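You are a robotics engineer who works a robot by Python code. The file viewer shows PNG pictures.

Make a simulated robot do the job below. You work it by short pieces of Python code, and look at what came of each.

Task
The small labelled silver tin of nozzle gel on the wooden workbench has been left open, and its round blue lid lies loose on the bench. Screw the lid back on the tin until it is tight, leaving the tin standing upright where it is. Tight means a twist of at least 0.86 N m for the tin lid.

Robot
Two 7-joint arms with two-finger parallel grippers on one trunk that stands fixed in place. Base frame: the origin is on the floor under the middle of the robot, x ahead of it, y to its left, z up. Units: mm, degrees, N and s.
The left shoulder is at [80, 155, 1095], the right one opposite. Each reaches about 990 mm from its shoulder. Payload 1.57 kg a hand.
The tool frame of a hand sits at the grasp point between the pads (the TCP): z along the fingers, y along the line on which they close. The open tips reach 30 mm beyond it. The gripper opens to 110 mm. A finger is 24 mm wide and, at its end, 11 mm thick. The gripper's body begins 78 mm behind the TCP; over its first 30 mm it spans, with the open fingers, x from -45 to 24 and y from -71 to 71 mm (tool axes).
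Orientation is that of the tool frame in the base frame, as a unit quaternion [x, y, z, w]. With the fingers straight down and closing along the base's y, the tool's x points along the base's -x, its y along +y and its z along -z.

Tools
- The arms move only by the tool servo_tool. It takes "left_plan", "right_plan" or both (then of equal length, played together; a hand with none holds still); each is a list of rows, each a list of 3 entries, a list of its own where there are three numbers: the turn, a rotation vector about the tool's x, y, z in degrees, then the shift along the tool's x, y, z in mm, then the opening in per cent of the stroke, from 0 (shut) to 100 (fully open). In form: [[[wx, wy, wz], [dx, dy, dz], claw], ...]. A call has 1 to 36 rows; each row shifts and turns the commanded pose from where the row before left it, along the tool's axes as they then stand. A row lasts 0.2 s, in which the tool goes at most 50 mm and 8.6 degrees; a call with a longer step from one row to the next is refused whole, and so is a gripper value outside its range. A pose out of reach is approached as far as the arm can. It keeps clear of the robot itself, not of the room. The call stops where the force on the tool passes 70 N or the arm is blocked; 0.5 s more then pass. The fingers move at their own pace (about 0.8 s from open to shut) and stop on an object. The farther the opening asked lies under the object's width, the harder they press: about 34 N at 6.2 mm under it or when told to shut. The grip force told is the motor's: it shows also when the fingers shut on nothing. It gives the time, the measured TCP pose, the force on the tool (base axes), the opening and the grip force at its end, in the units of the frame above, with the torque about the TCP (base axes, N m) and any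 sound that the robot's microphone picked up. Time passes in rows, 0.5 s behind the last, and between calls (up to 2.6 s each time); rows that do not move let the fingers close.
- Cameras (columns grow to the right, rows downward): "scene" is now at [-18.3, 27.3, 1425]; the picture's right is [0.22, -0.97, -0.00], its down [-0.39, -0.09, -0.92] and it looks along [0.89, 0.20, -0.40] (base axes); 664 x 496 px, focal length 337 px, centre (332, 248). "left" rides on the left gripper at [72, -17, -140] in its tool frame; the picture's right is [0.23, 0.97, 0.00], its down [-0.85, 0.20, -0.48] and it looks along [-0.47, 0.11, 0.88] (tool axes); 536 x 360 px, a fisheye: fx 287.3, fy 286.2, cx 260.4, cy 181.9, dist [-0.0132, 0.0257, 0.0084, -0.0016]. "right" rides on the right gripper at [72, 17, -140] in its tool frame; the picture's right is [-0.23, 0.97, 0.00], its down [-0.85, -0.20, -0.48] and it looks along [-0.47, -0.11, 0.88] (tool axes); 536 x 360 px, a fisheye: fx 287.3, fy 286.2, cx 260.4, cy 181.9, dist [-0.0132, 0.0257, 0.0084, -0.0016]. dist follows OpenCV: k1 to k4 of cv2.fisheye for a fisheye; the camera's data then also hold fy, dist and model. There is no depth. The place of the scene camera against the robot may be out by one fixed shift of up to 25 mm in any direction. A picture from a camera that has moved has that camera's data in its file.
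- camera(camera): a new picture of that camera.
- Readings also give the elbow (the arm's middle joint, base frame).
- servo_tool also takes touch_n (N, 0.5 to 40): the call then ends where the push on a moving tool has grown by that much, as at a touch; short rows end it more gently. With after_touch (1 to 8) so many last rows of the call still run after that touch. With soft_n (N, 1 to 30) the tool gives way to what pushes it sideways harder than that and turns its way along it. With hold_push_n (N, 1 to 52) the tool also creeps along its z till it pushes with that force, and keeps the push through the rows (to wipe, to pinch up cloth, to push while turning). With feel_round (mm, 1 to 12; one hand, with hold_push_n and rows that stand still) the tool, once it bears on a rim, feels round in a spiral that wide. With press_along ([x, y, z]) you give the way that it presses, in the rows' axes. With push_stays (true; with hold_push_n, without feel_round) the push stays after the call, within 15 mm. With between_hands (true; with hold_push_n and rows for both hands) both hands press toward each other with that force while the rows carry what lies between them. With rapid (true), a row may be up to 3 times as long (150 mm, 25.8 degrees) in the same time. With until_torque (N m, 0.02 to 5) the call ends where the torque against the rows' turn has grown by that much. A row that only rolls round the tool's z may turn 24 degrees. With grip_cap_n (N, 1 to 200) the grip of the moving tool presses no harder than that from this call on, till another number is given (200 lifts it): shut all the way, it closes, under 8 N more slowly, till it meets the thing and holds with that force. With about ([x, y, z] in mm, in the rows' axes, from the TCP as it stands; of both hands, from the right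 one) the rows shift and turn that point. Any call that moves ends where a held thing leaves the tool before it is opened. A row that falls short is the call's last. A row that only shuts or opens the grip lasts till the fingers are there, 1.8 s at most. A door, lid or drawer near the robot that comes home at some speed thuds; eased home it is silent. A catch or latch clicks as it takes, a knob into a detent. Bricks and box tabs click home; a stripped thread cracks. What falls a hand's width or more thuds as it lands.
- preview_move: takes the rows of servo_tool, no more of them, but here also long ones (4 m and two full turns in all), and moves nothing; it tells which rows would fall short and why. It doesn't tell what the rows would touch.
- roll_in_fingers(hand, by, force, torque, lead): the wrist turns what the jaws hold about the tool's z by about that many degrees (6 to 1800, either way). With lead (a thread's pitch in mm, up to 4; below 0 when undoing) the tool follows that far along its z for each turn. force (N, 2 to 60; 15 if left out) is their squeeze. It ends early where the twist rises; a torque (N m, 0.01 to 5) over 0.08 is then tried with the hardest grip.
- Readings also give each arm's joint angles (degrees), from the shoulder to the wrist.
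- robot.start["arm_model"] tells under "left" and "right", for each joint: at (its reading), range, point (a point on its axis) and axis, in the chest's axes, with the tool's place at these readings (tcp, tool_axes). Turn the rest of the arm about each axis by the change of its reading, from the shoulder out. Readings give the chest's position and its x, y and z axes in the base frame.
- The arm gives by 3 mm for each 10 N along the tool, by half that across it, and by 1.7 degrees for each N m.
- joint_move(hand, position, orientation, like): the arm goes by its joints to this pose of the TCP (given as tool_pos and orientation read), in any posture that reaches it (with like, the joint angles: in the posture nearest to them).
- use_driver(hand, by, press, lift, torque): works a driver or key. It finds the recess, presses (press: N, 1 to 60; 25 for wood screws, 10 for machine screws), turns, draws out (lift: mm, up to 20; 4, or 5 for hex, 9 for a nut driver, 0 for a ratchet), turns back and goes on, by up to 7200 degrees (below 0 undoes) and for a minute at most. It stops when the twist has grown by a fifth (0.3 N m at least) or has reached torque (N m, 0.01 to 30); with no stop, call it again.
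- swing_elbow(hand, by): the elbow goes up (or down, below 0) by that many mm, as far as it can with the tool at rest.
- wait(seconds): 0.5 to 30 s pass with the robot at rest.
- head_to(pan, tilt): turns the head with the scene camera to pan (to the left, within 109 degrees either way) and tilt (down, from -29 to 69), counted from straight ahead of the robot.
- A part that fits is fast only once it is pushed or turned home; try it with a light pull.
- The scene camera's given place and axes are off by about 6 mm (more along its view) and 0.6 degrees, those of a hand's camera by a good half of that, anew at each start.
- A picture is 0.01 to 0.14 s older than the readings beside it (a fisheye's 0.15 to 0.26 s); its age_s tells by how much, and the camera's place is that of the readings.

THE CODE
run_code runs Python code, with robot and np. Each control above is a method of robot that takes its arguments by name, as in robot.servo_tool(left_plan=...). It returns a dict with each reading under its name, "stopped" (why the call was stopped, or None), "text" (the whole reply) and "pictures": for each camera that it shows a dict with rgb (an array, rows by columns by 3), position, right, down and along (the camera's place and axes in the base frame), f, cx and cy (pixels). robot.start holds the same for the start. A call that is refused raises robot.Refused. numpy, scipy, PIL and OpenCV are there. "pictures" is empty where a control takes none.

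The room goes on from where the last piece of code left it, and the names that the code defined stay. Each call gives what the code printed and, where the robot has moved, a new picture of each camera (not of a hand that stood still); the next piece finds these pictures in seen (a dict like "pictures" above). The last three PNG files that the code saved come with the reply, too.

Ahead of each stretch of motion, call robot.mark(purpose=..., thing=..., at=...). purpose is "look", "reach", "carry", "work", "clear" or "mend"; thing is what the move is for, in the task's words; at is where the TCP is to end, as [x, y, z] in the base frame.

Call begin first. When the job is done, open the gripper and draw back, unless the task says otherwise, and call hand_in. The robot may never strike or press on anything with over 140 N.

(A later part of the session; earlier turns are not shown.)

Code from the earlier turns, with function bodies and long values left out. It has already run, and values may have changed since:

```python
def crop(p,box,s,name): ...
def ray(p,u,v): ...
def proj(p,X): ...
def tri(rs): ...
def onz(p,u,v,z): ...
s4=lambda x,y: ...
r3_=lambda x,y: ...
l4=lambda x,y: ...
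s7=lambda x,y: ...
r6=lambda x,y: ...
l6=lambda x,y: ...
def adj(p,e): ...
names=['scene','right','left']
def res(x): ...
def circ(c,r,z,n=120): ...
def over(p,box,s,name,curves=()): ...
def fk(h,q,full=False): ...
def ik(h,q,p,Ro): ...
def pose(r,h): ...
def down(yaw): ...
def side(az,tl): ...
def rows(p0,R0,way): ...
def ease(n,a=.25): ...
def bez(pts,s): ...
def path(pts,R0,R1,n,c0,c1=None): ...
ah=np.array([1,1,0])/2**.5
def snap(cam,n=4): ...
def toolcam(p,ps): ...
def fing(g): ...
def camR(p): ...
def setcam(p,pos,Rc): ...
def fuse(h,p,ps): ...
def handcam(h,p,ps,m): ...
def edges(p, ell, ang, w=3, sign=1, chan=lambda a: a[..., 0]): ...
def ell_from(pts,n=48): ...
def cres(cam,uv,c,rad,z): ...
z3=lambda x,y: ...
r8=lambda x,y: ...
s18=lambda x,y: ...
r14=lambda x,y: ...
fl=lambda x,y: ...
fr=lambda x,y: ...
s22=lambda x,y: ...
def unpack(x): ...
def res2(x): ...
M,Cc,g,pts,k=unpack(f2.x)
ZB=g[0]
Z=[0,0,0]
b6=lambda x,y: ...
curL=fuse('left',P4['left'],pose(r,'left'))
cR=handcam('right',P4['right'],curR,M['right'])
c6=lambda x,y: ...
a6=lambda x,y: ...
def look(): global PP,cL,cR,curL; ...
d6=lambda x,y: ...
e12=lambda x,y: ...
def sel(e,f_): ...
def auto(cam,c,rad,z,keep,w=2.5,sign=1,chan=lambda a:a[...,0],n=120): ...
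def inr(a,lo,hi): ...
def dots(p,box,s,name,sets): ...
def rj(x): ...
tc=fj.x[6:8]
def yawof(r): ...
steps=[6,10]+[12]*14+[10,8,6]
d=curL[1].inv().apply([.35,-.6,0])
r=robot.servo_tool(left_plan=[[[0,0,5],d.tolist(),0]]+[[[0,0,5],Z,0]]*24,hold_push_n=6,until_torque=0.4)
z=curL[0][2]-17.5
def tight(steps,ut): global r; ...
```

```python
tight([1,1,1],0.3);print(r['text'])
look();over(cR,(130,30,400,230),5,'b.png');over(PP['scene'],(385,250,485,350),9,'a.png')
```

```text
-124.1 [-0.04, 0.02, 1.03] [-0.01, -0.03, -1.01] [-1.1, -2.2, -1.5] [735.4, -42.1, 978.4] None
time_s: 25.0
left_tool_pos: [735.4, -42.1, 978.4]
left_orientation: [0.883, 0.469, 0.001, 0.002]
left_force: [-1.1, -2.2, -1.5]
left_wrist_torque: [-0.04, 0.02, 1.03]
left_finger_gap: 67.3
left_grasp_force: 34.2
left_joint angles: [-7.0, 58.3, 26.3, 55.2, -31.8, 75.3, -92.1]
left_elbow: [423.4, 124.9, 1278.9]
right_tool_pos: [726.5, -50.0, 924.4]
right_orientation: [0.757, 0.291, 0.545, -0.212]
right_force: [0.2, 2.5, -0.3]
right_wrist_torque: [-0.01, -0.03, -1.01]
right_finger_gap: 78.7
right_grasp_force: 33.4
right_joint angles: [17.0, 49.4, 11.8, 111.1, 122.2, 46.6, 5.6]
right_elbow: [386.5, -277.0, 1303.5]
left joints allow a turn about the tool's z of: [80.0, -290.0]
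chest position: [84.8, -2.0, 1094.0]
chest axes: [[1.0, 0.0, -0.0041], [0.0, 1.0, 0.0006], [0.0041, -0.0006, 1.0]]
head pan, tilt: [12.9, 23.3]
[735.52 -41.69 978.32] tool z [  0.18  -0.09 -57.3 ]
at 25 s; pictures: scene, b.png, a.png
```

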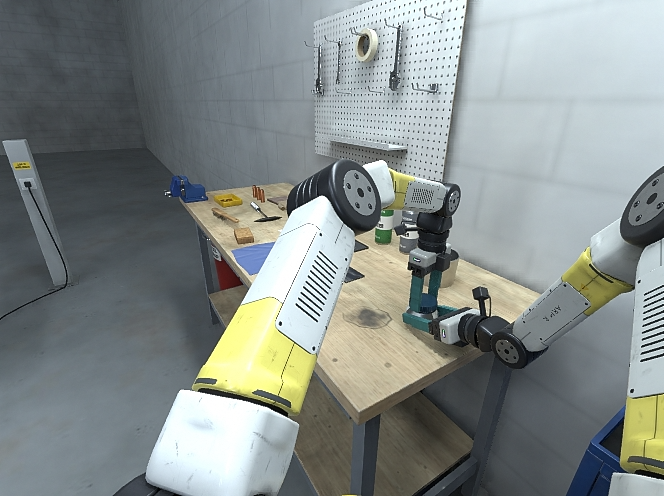

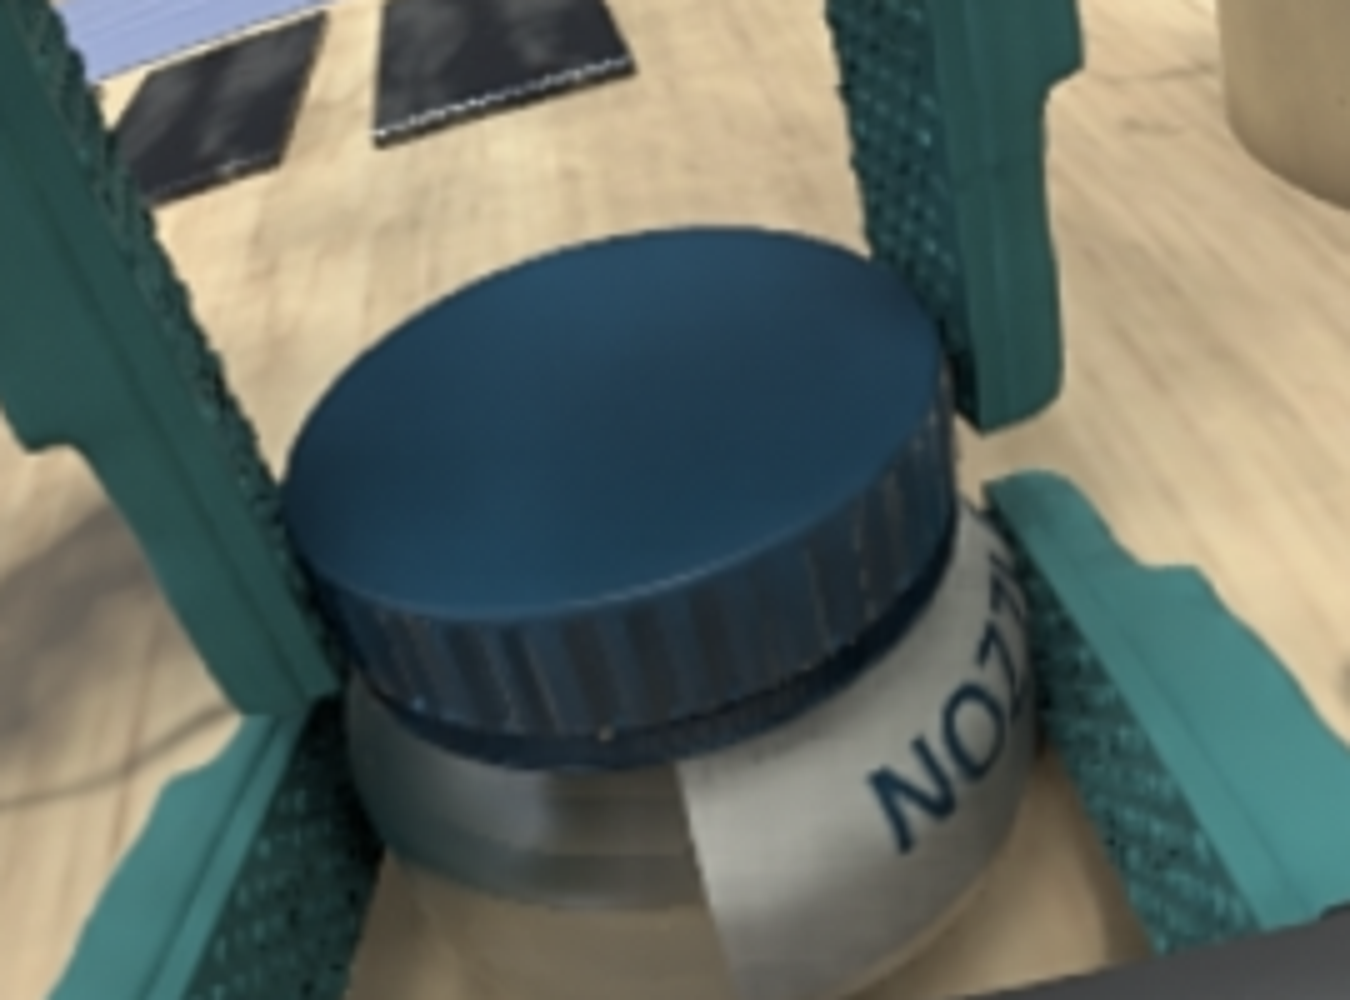

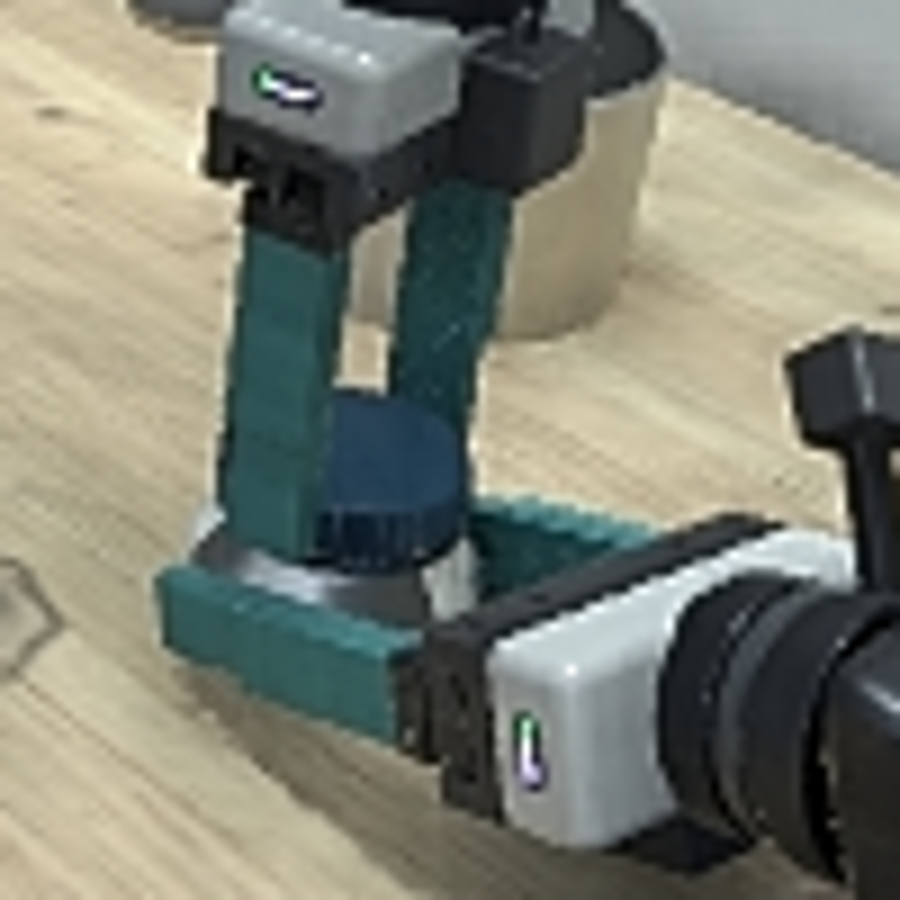

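```python
tight([1,1,1],0.25);print(r['text'])
look();over(cR,(130,30,400,230),5,'b.png')
```

```text
-127.0 [-0.05, -0.04, 1.23] [-0.03, -0.05, -1.19] [1.0, -3.7, -1.0] [736.4, -42.3, 978.4] None
time_s: 25.8
left_tool_pos: [736.4, -42.3, 978.4]
left_orientation: [0.895, 0.446, 0.001, 0.002]
left_force: [1.0, -3.7, -1.0]
left_wrist_torque: [-0.05, -0.04, 1.23]
left_finger_gap: 67.3
left_grasp_force: 34.5
left_joint angles: [-6.8, 58.4, 26.8, 55.1, -32.2, 75.4, -94.8]
left_elbow: [428.7, 127.7, 1280.0]
right_tool_pos: [726.6, -50.4, 924.4]
right_orientation: [0.758, 0.29, 0.545, -0.211]
right_force: [-0.3, 2.4, 1.0]
right_wrist_torque: [-0.03, -0.05, -1.19]
right_finger_gap: 78.8
right_grasp_force: 34.0
right_joint angles: [16.9, 49.3, 11.7, 111.2, 122.7, 46.6, 5.2]
right_elbow: [390.4, -273.8, 1305.7]
left joints allow a turn about the tool's z of: [80.0, -300.0]
chest position: [84.8, -2.1, 1094.0]
chest axes: [[1.0, 0.0, -0.0041], [0.0, 1.0, 0.0006], [0.0041, -0.0006, 1.0]]
head pan, tilt: [12.9, 23.3]
[736.79 -41.79 978.83] tool z [  0.12  -0.1  -57.3 ]
at 26 s; pictures: scene, b.png
```

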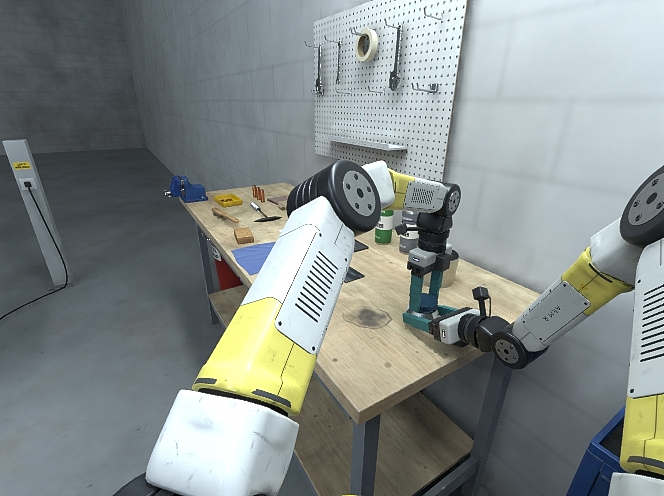

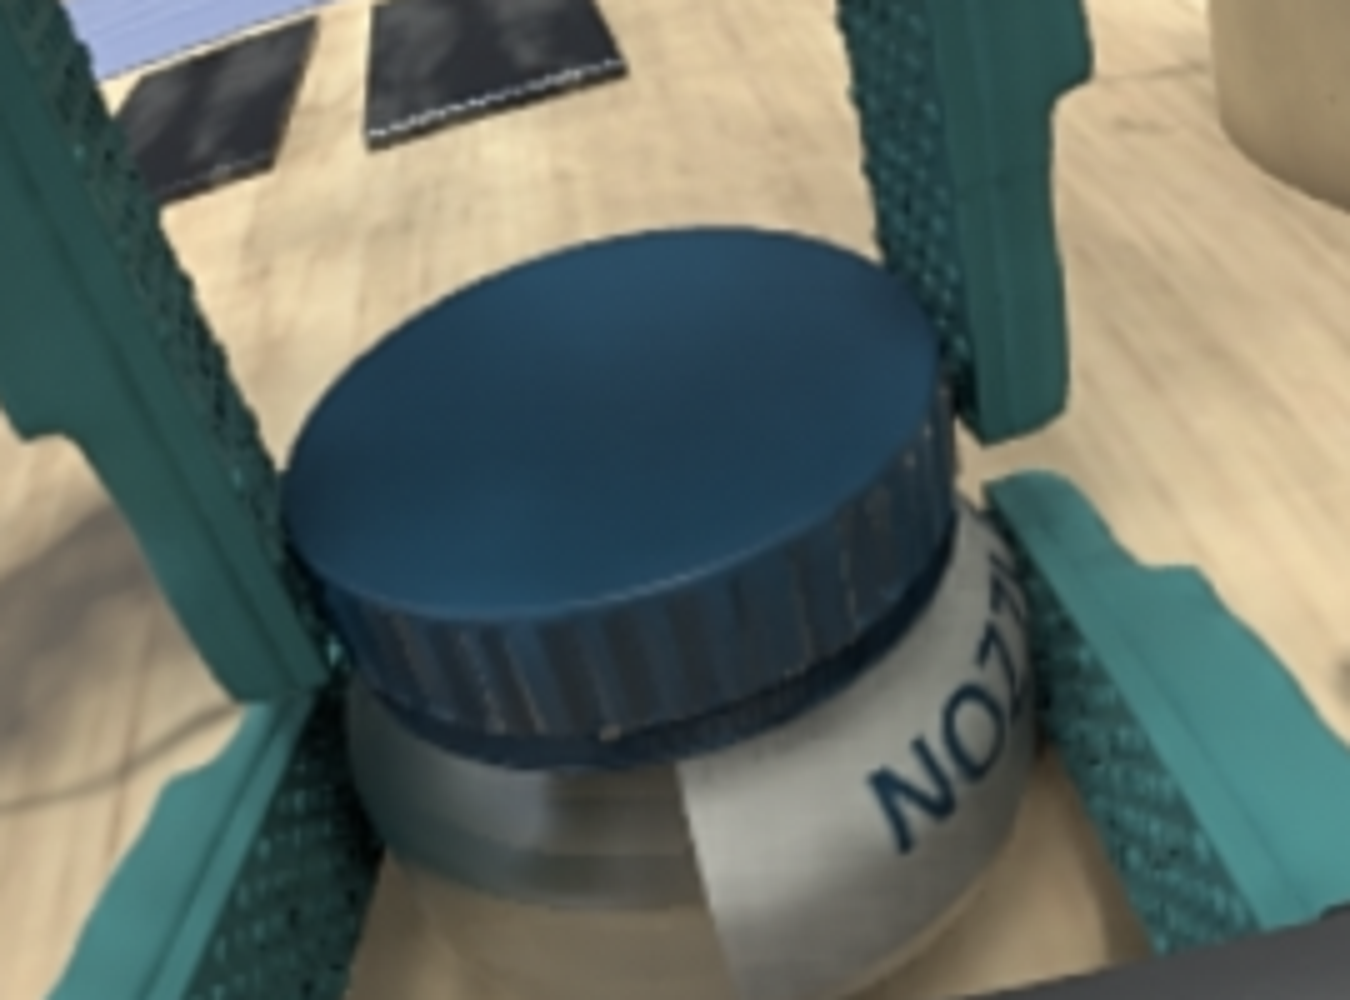

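```python
curR=pose(r,'right')
endL=curL[0]+[-50,70,150];endR=curR[0]-ah*95+[0,0,110]
wl=[(curL[0],curL[1],85)]*3+path([curL[0],curL[0]+[0,0,100],endL],curL[1],curL[1],10,85)
wr=[(curR[0],curR[1],0)]*3+[(curR[0],curR[1],100)]*5+path([curR[0],curR[0]-ah*70+[0,0,35],endR],curR[1],curR[1],8,100)
wl+=[wl[-1]]*(len(wr)-len(wl))
robot.mark(purpose='clear',thing='round blue lid and silver tin',at=endL.tolist())
r=robot.servo_tool(left_plan=rows(*curL,wl),right_plan=rows(*curR,wr));print(r['text'])
PF={c:snap(c) for c in names}
cF=handcam('right',PF['right'],fuse('right',PF['right'],pose(r,'right')),M['right'])
over(cF,(190,100,350,260),7,'b.png',[circ(tc,34,960),circ(tc,37,ZB+1)]);over(PF['scene'],(395,285,450,335),16,'a.png')
```

```text
time_s: 30.0
left_tool_pos: [688.9, 29.4, 1128.6]
left_orientation: [0.903, 0.43, -0.001, 0.002]
left_force: [0.4, 0.1, 0.1]
left_wrist_torque: [0.0, 0.03, 0.0]
left_finger_gap: 93.0
left_grasp_force: 0.0
left_joint angles: [-0.6, 41.5, 29.5, 61.4, -27.5, 85.4, -101.5]
left_elbow: [366.3, 176.3, 1364.4]
right_tool_pos: [660.2, -121.4, 1033.3]
right_orientation: [0.752, 0.303, 0.541, -0.221]
right_force: [1.2, 0.2, -0.8]
right_wrist_torque: [-0.02, 0.0, 0.0]
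right_finger_gap: 110.1
right_grasp_force: 0.0
right_joint angles: [25.6, 29.9, 11.0, 121.6, 105.0, 48.6, 21.9]
right_elbow: [287.3, -301.5, 1397.3]
left joints allow a turn about the tool's z of: [80.0, -300.0]
right joints allow a turn about the tool's z of: [150.0, -200.0]
chest position: [84.3, -2.0, 1094.1]
chest axes: [[1.0, 0.0001, -0.0036], [-0.0001, 1.0, 0.0005], [0.0036, -0.0005, 1.0]]
head pan, tilt: [12.9, 23.3]
at 30 s; pictures: scene, right, left, b.png, a.png
```

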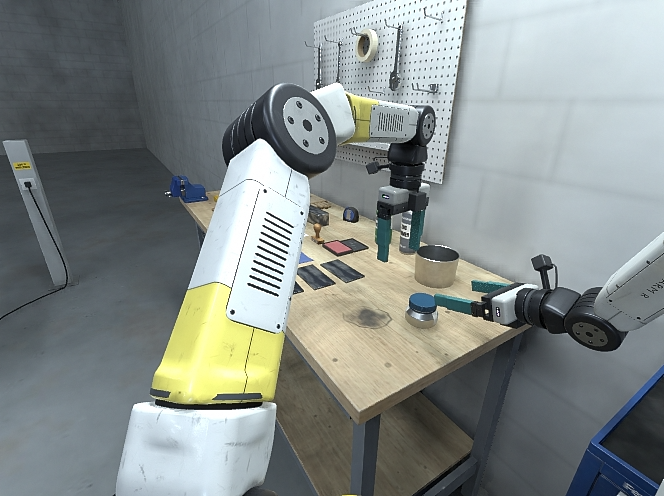

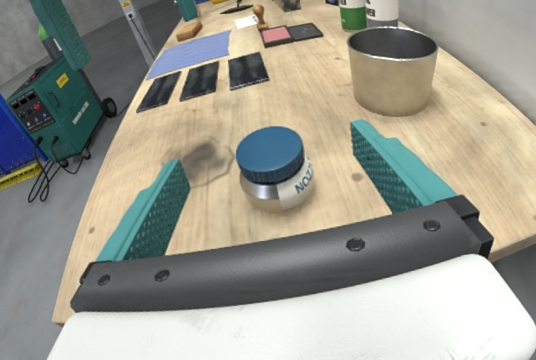

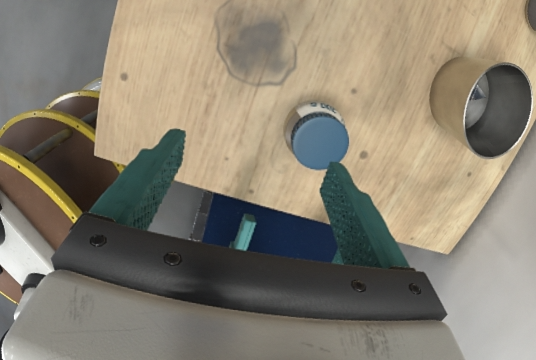

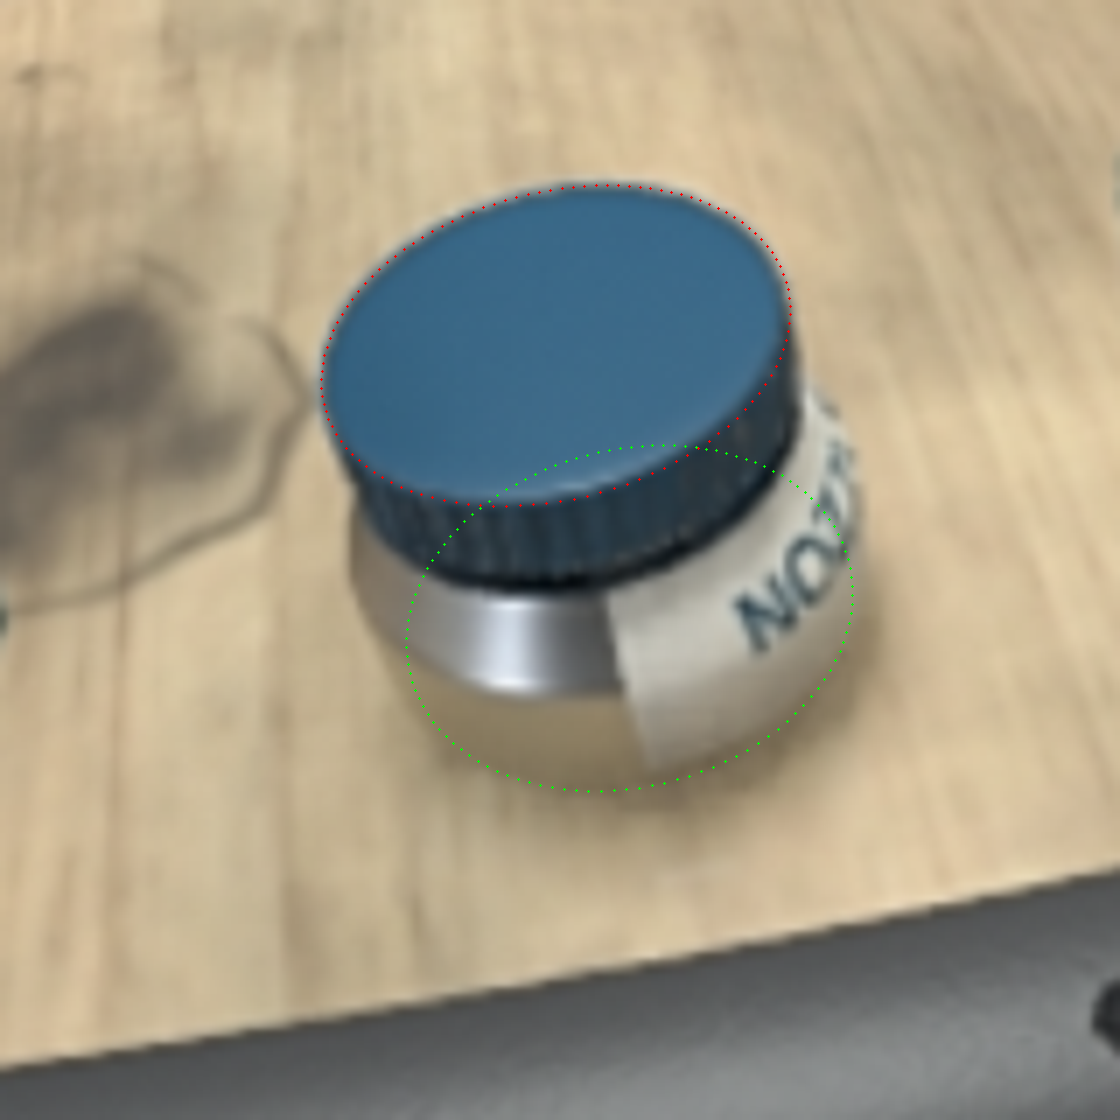

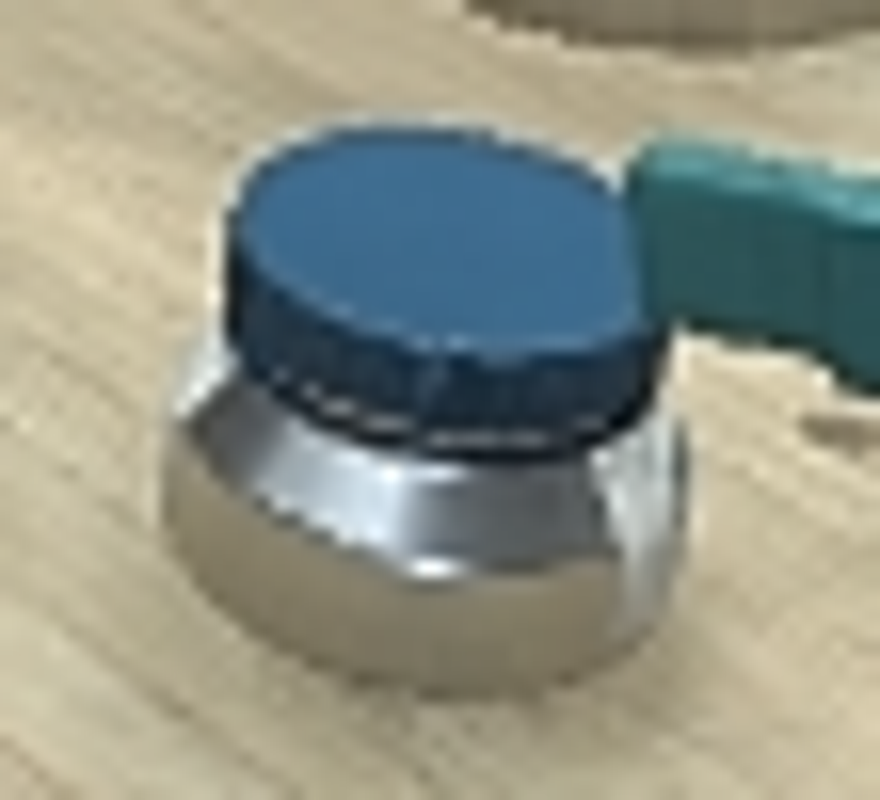

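Request:
hand_in()

```text
Handed in.
```

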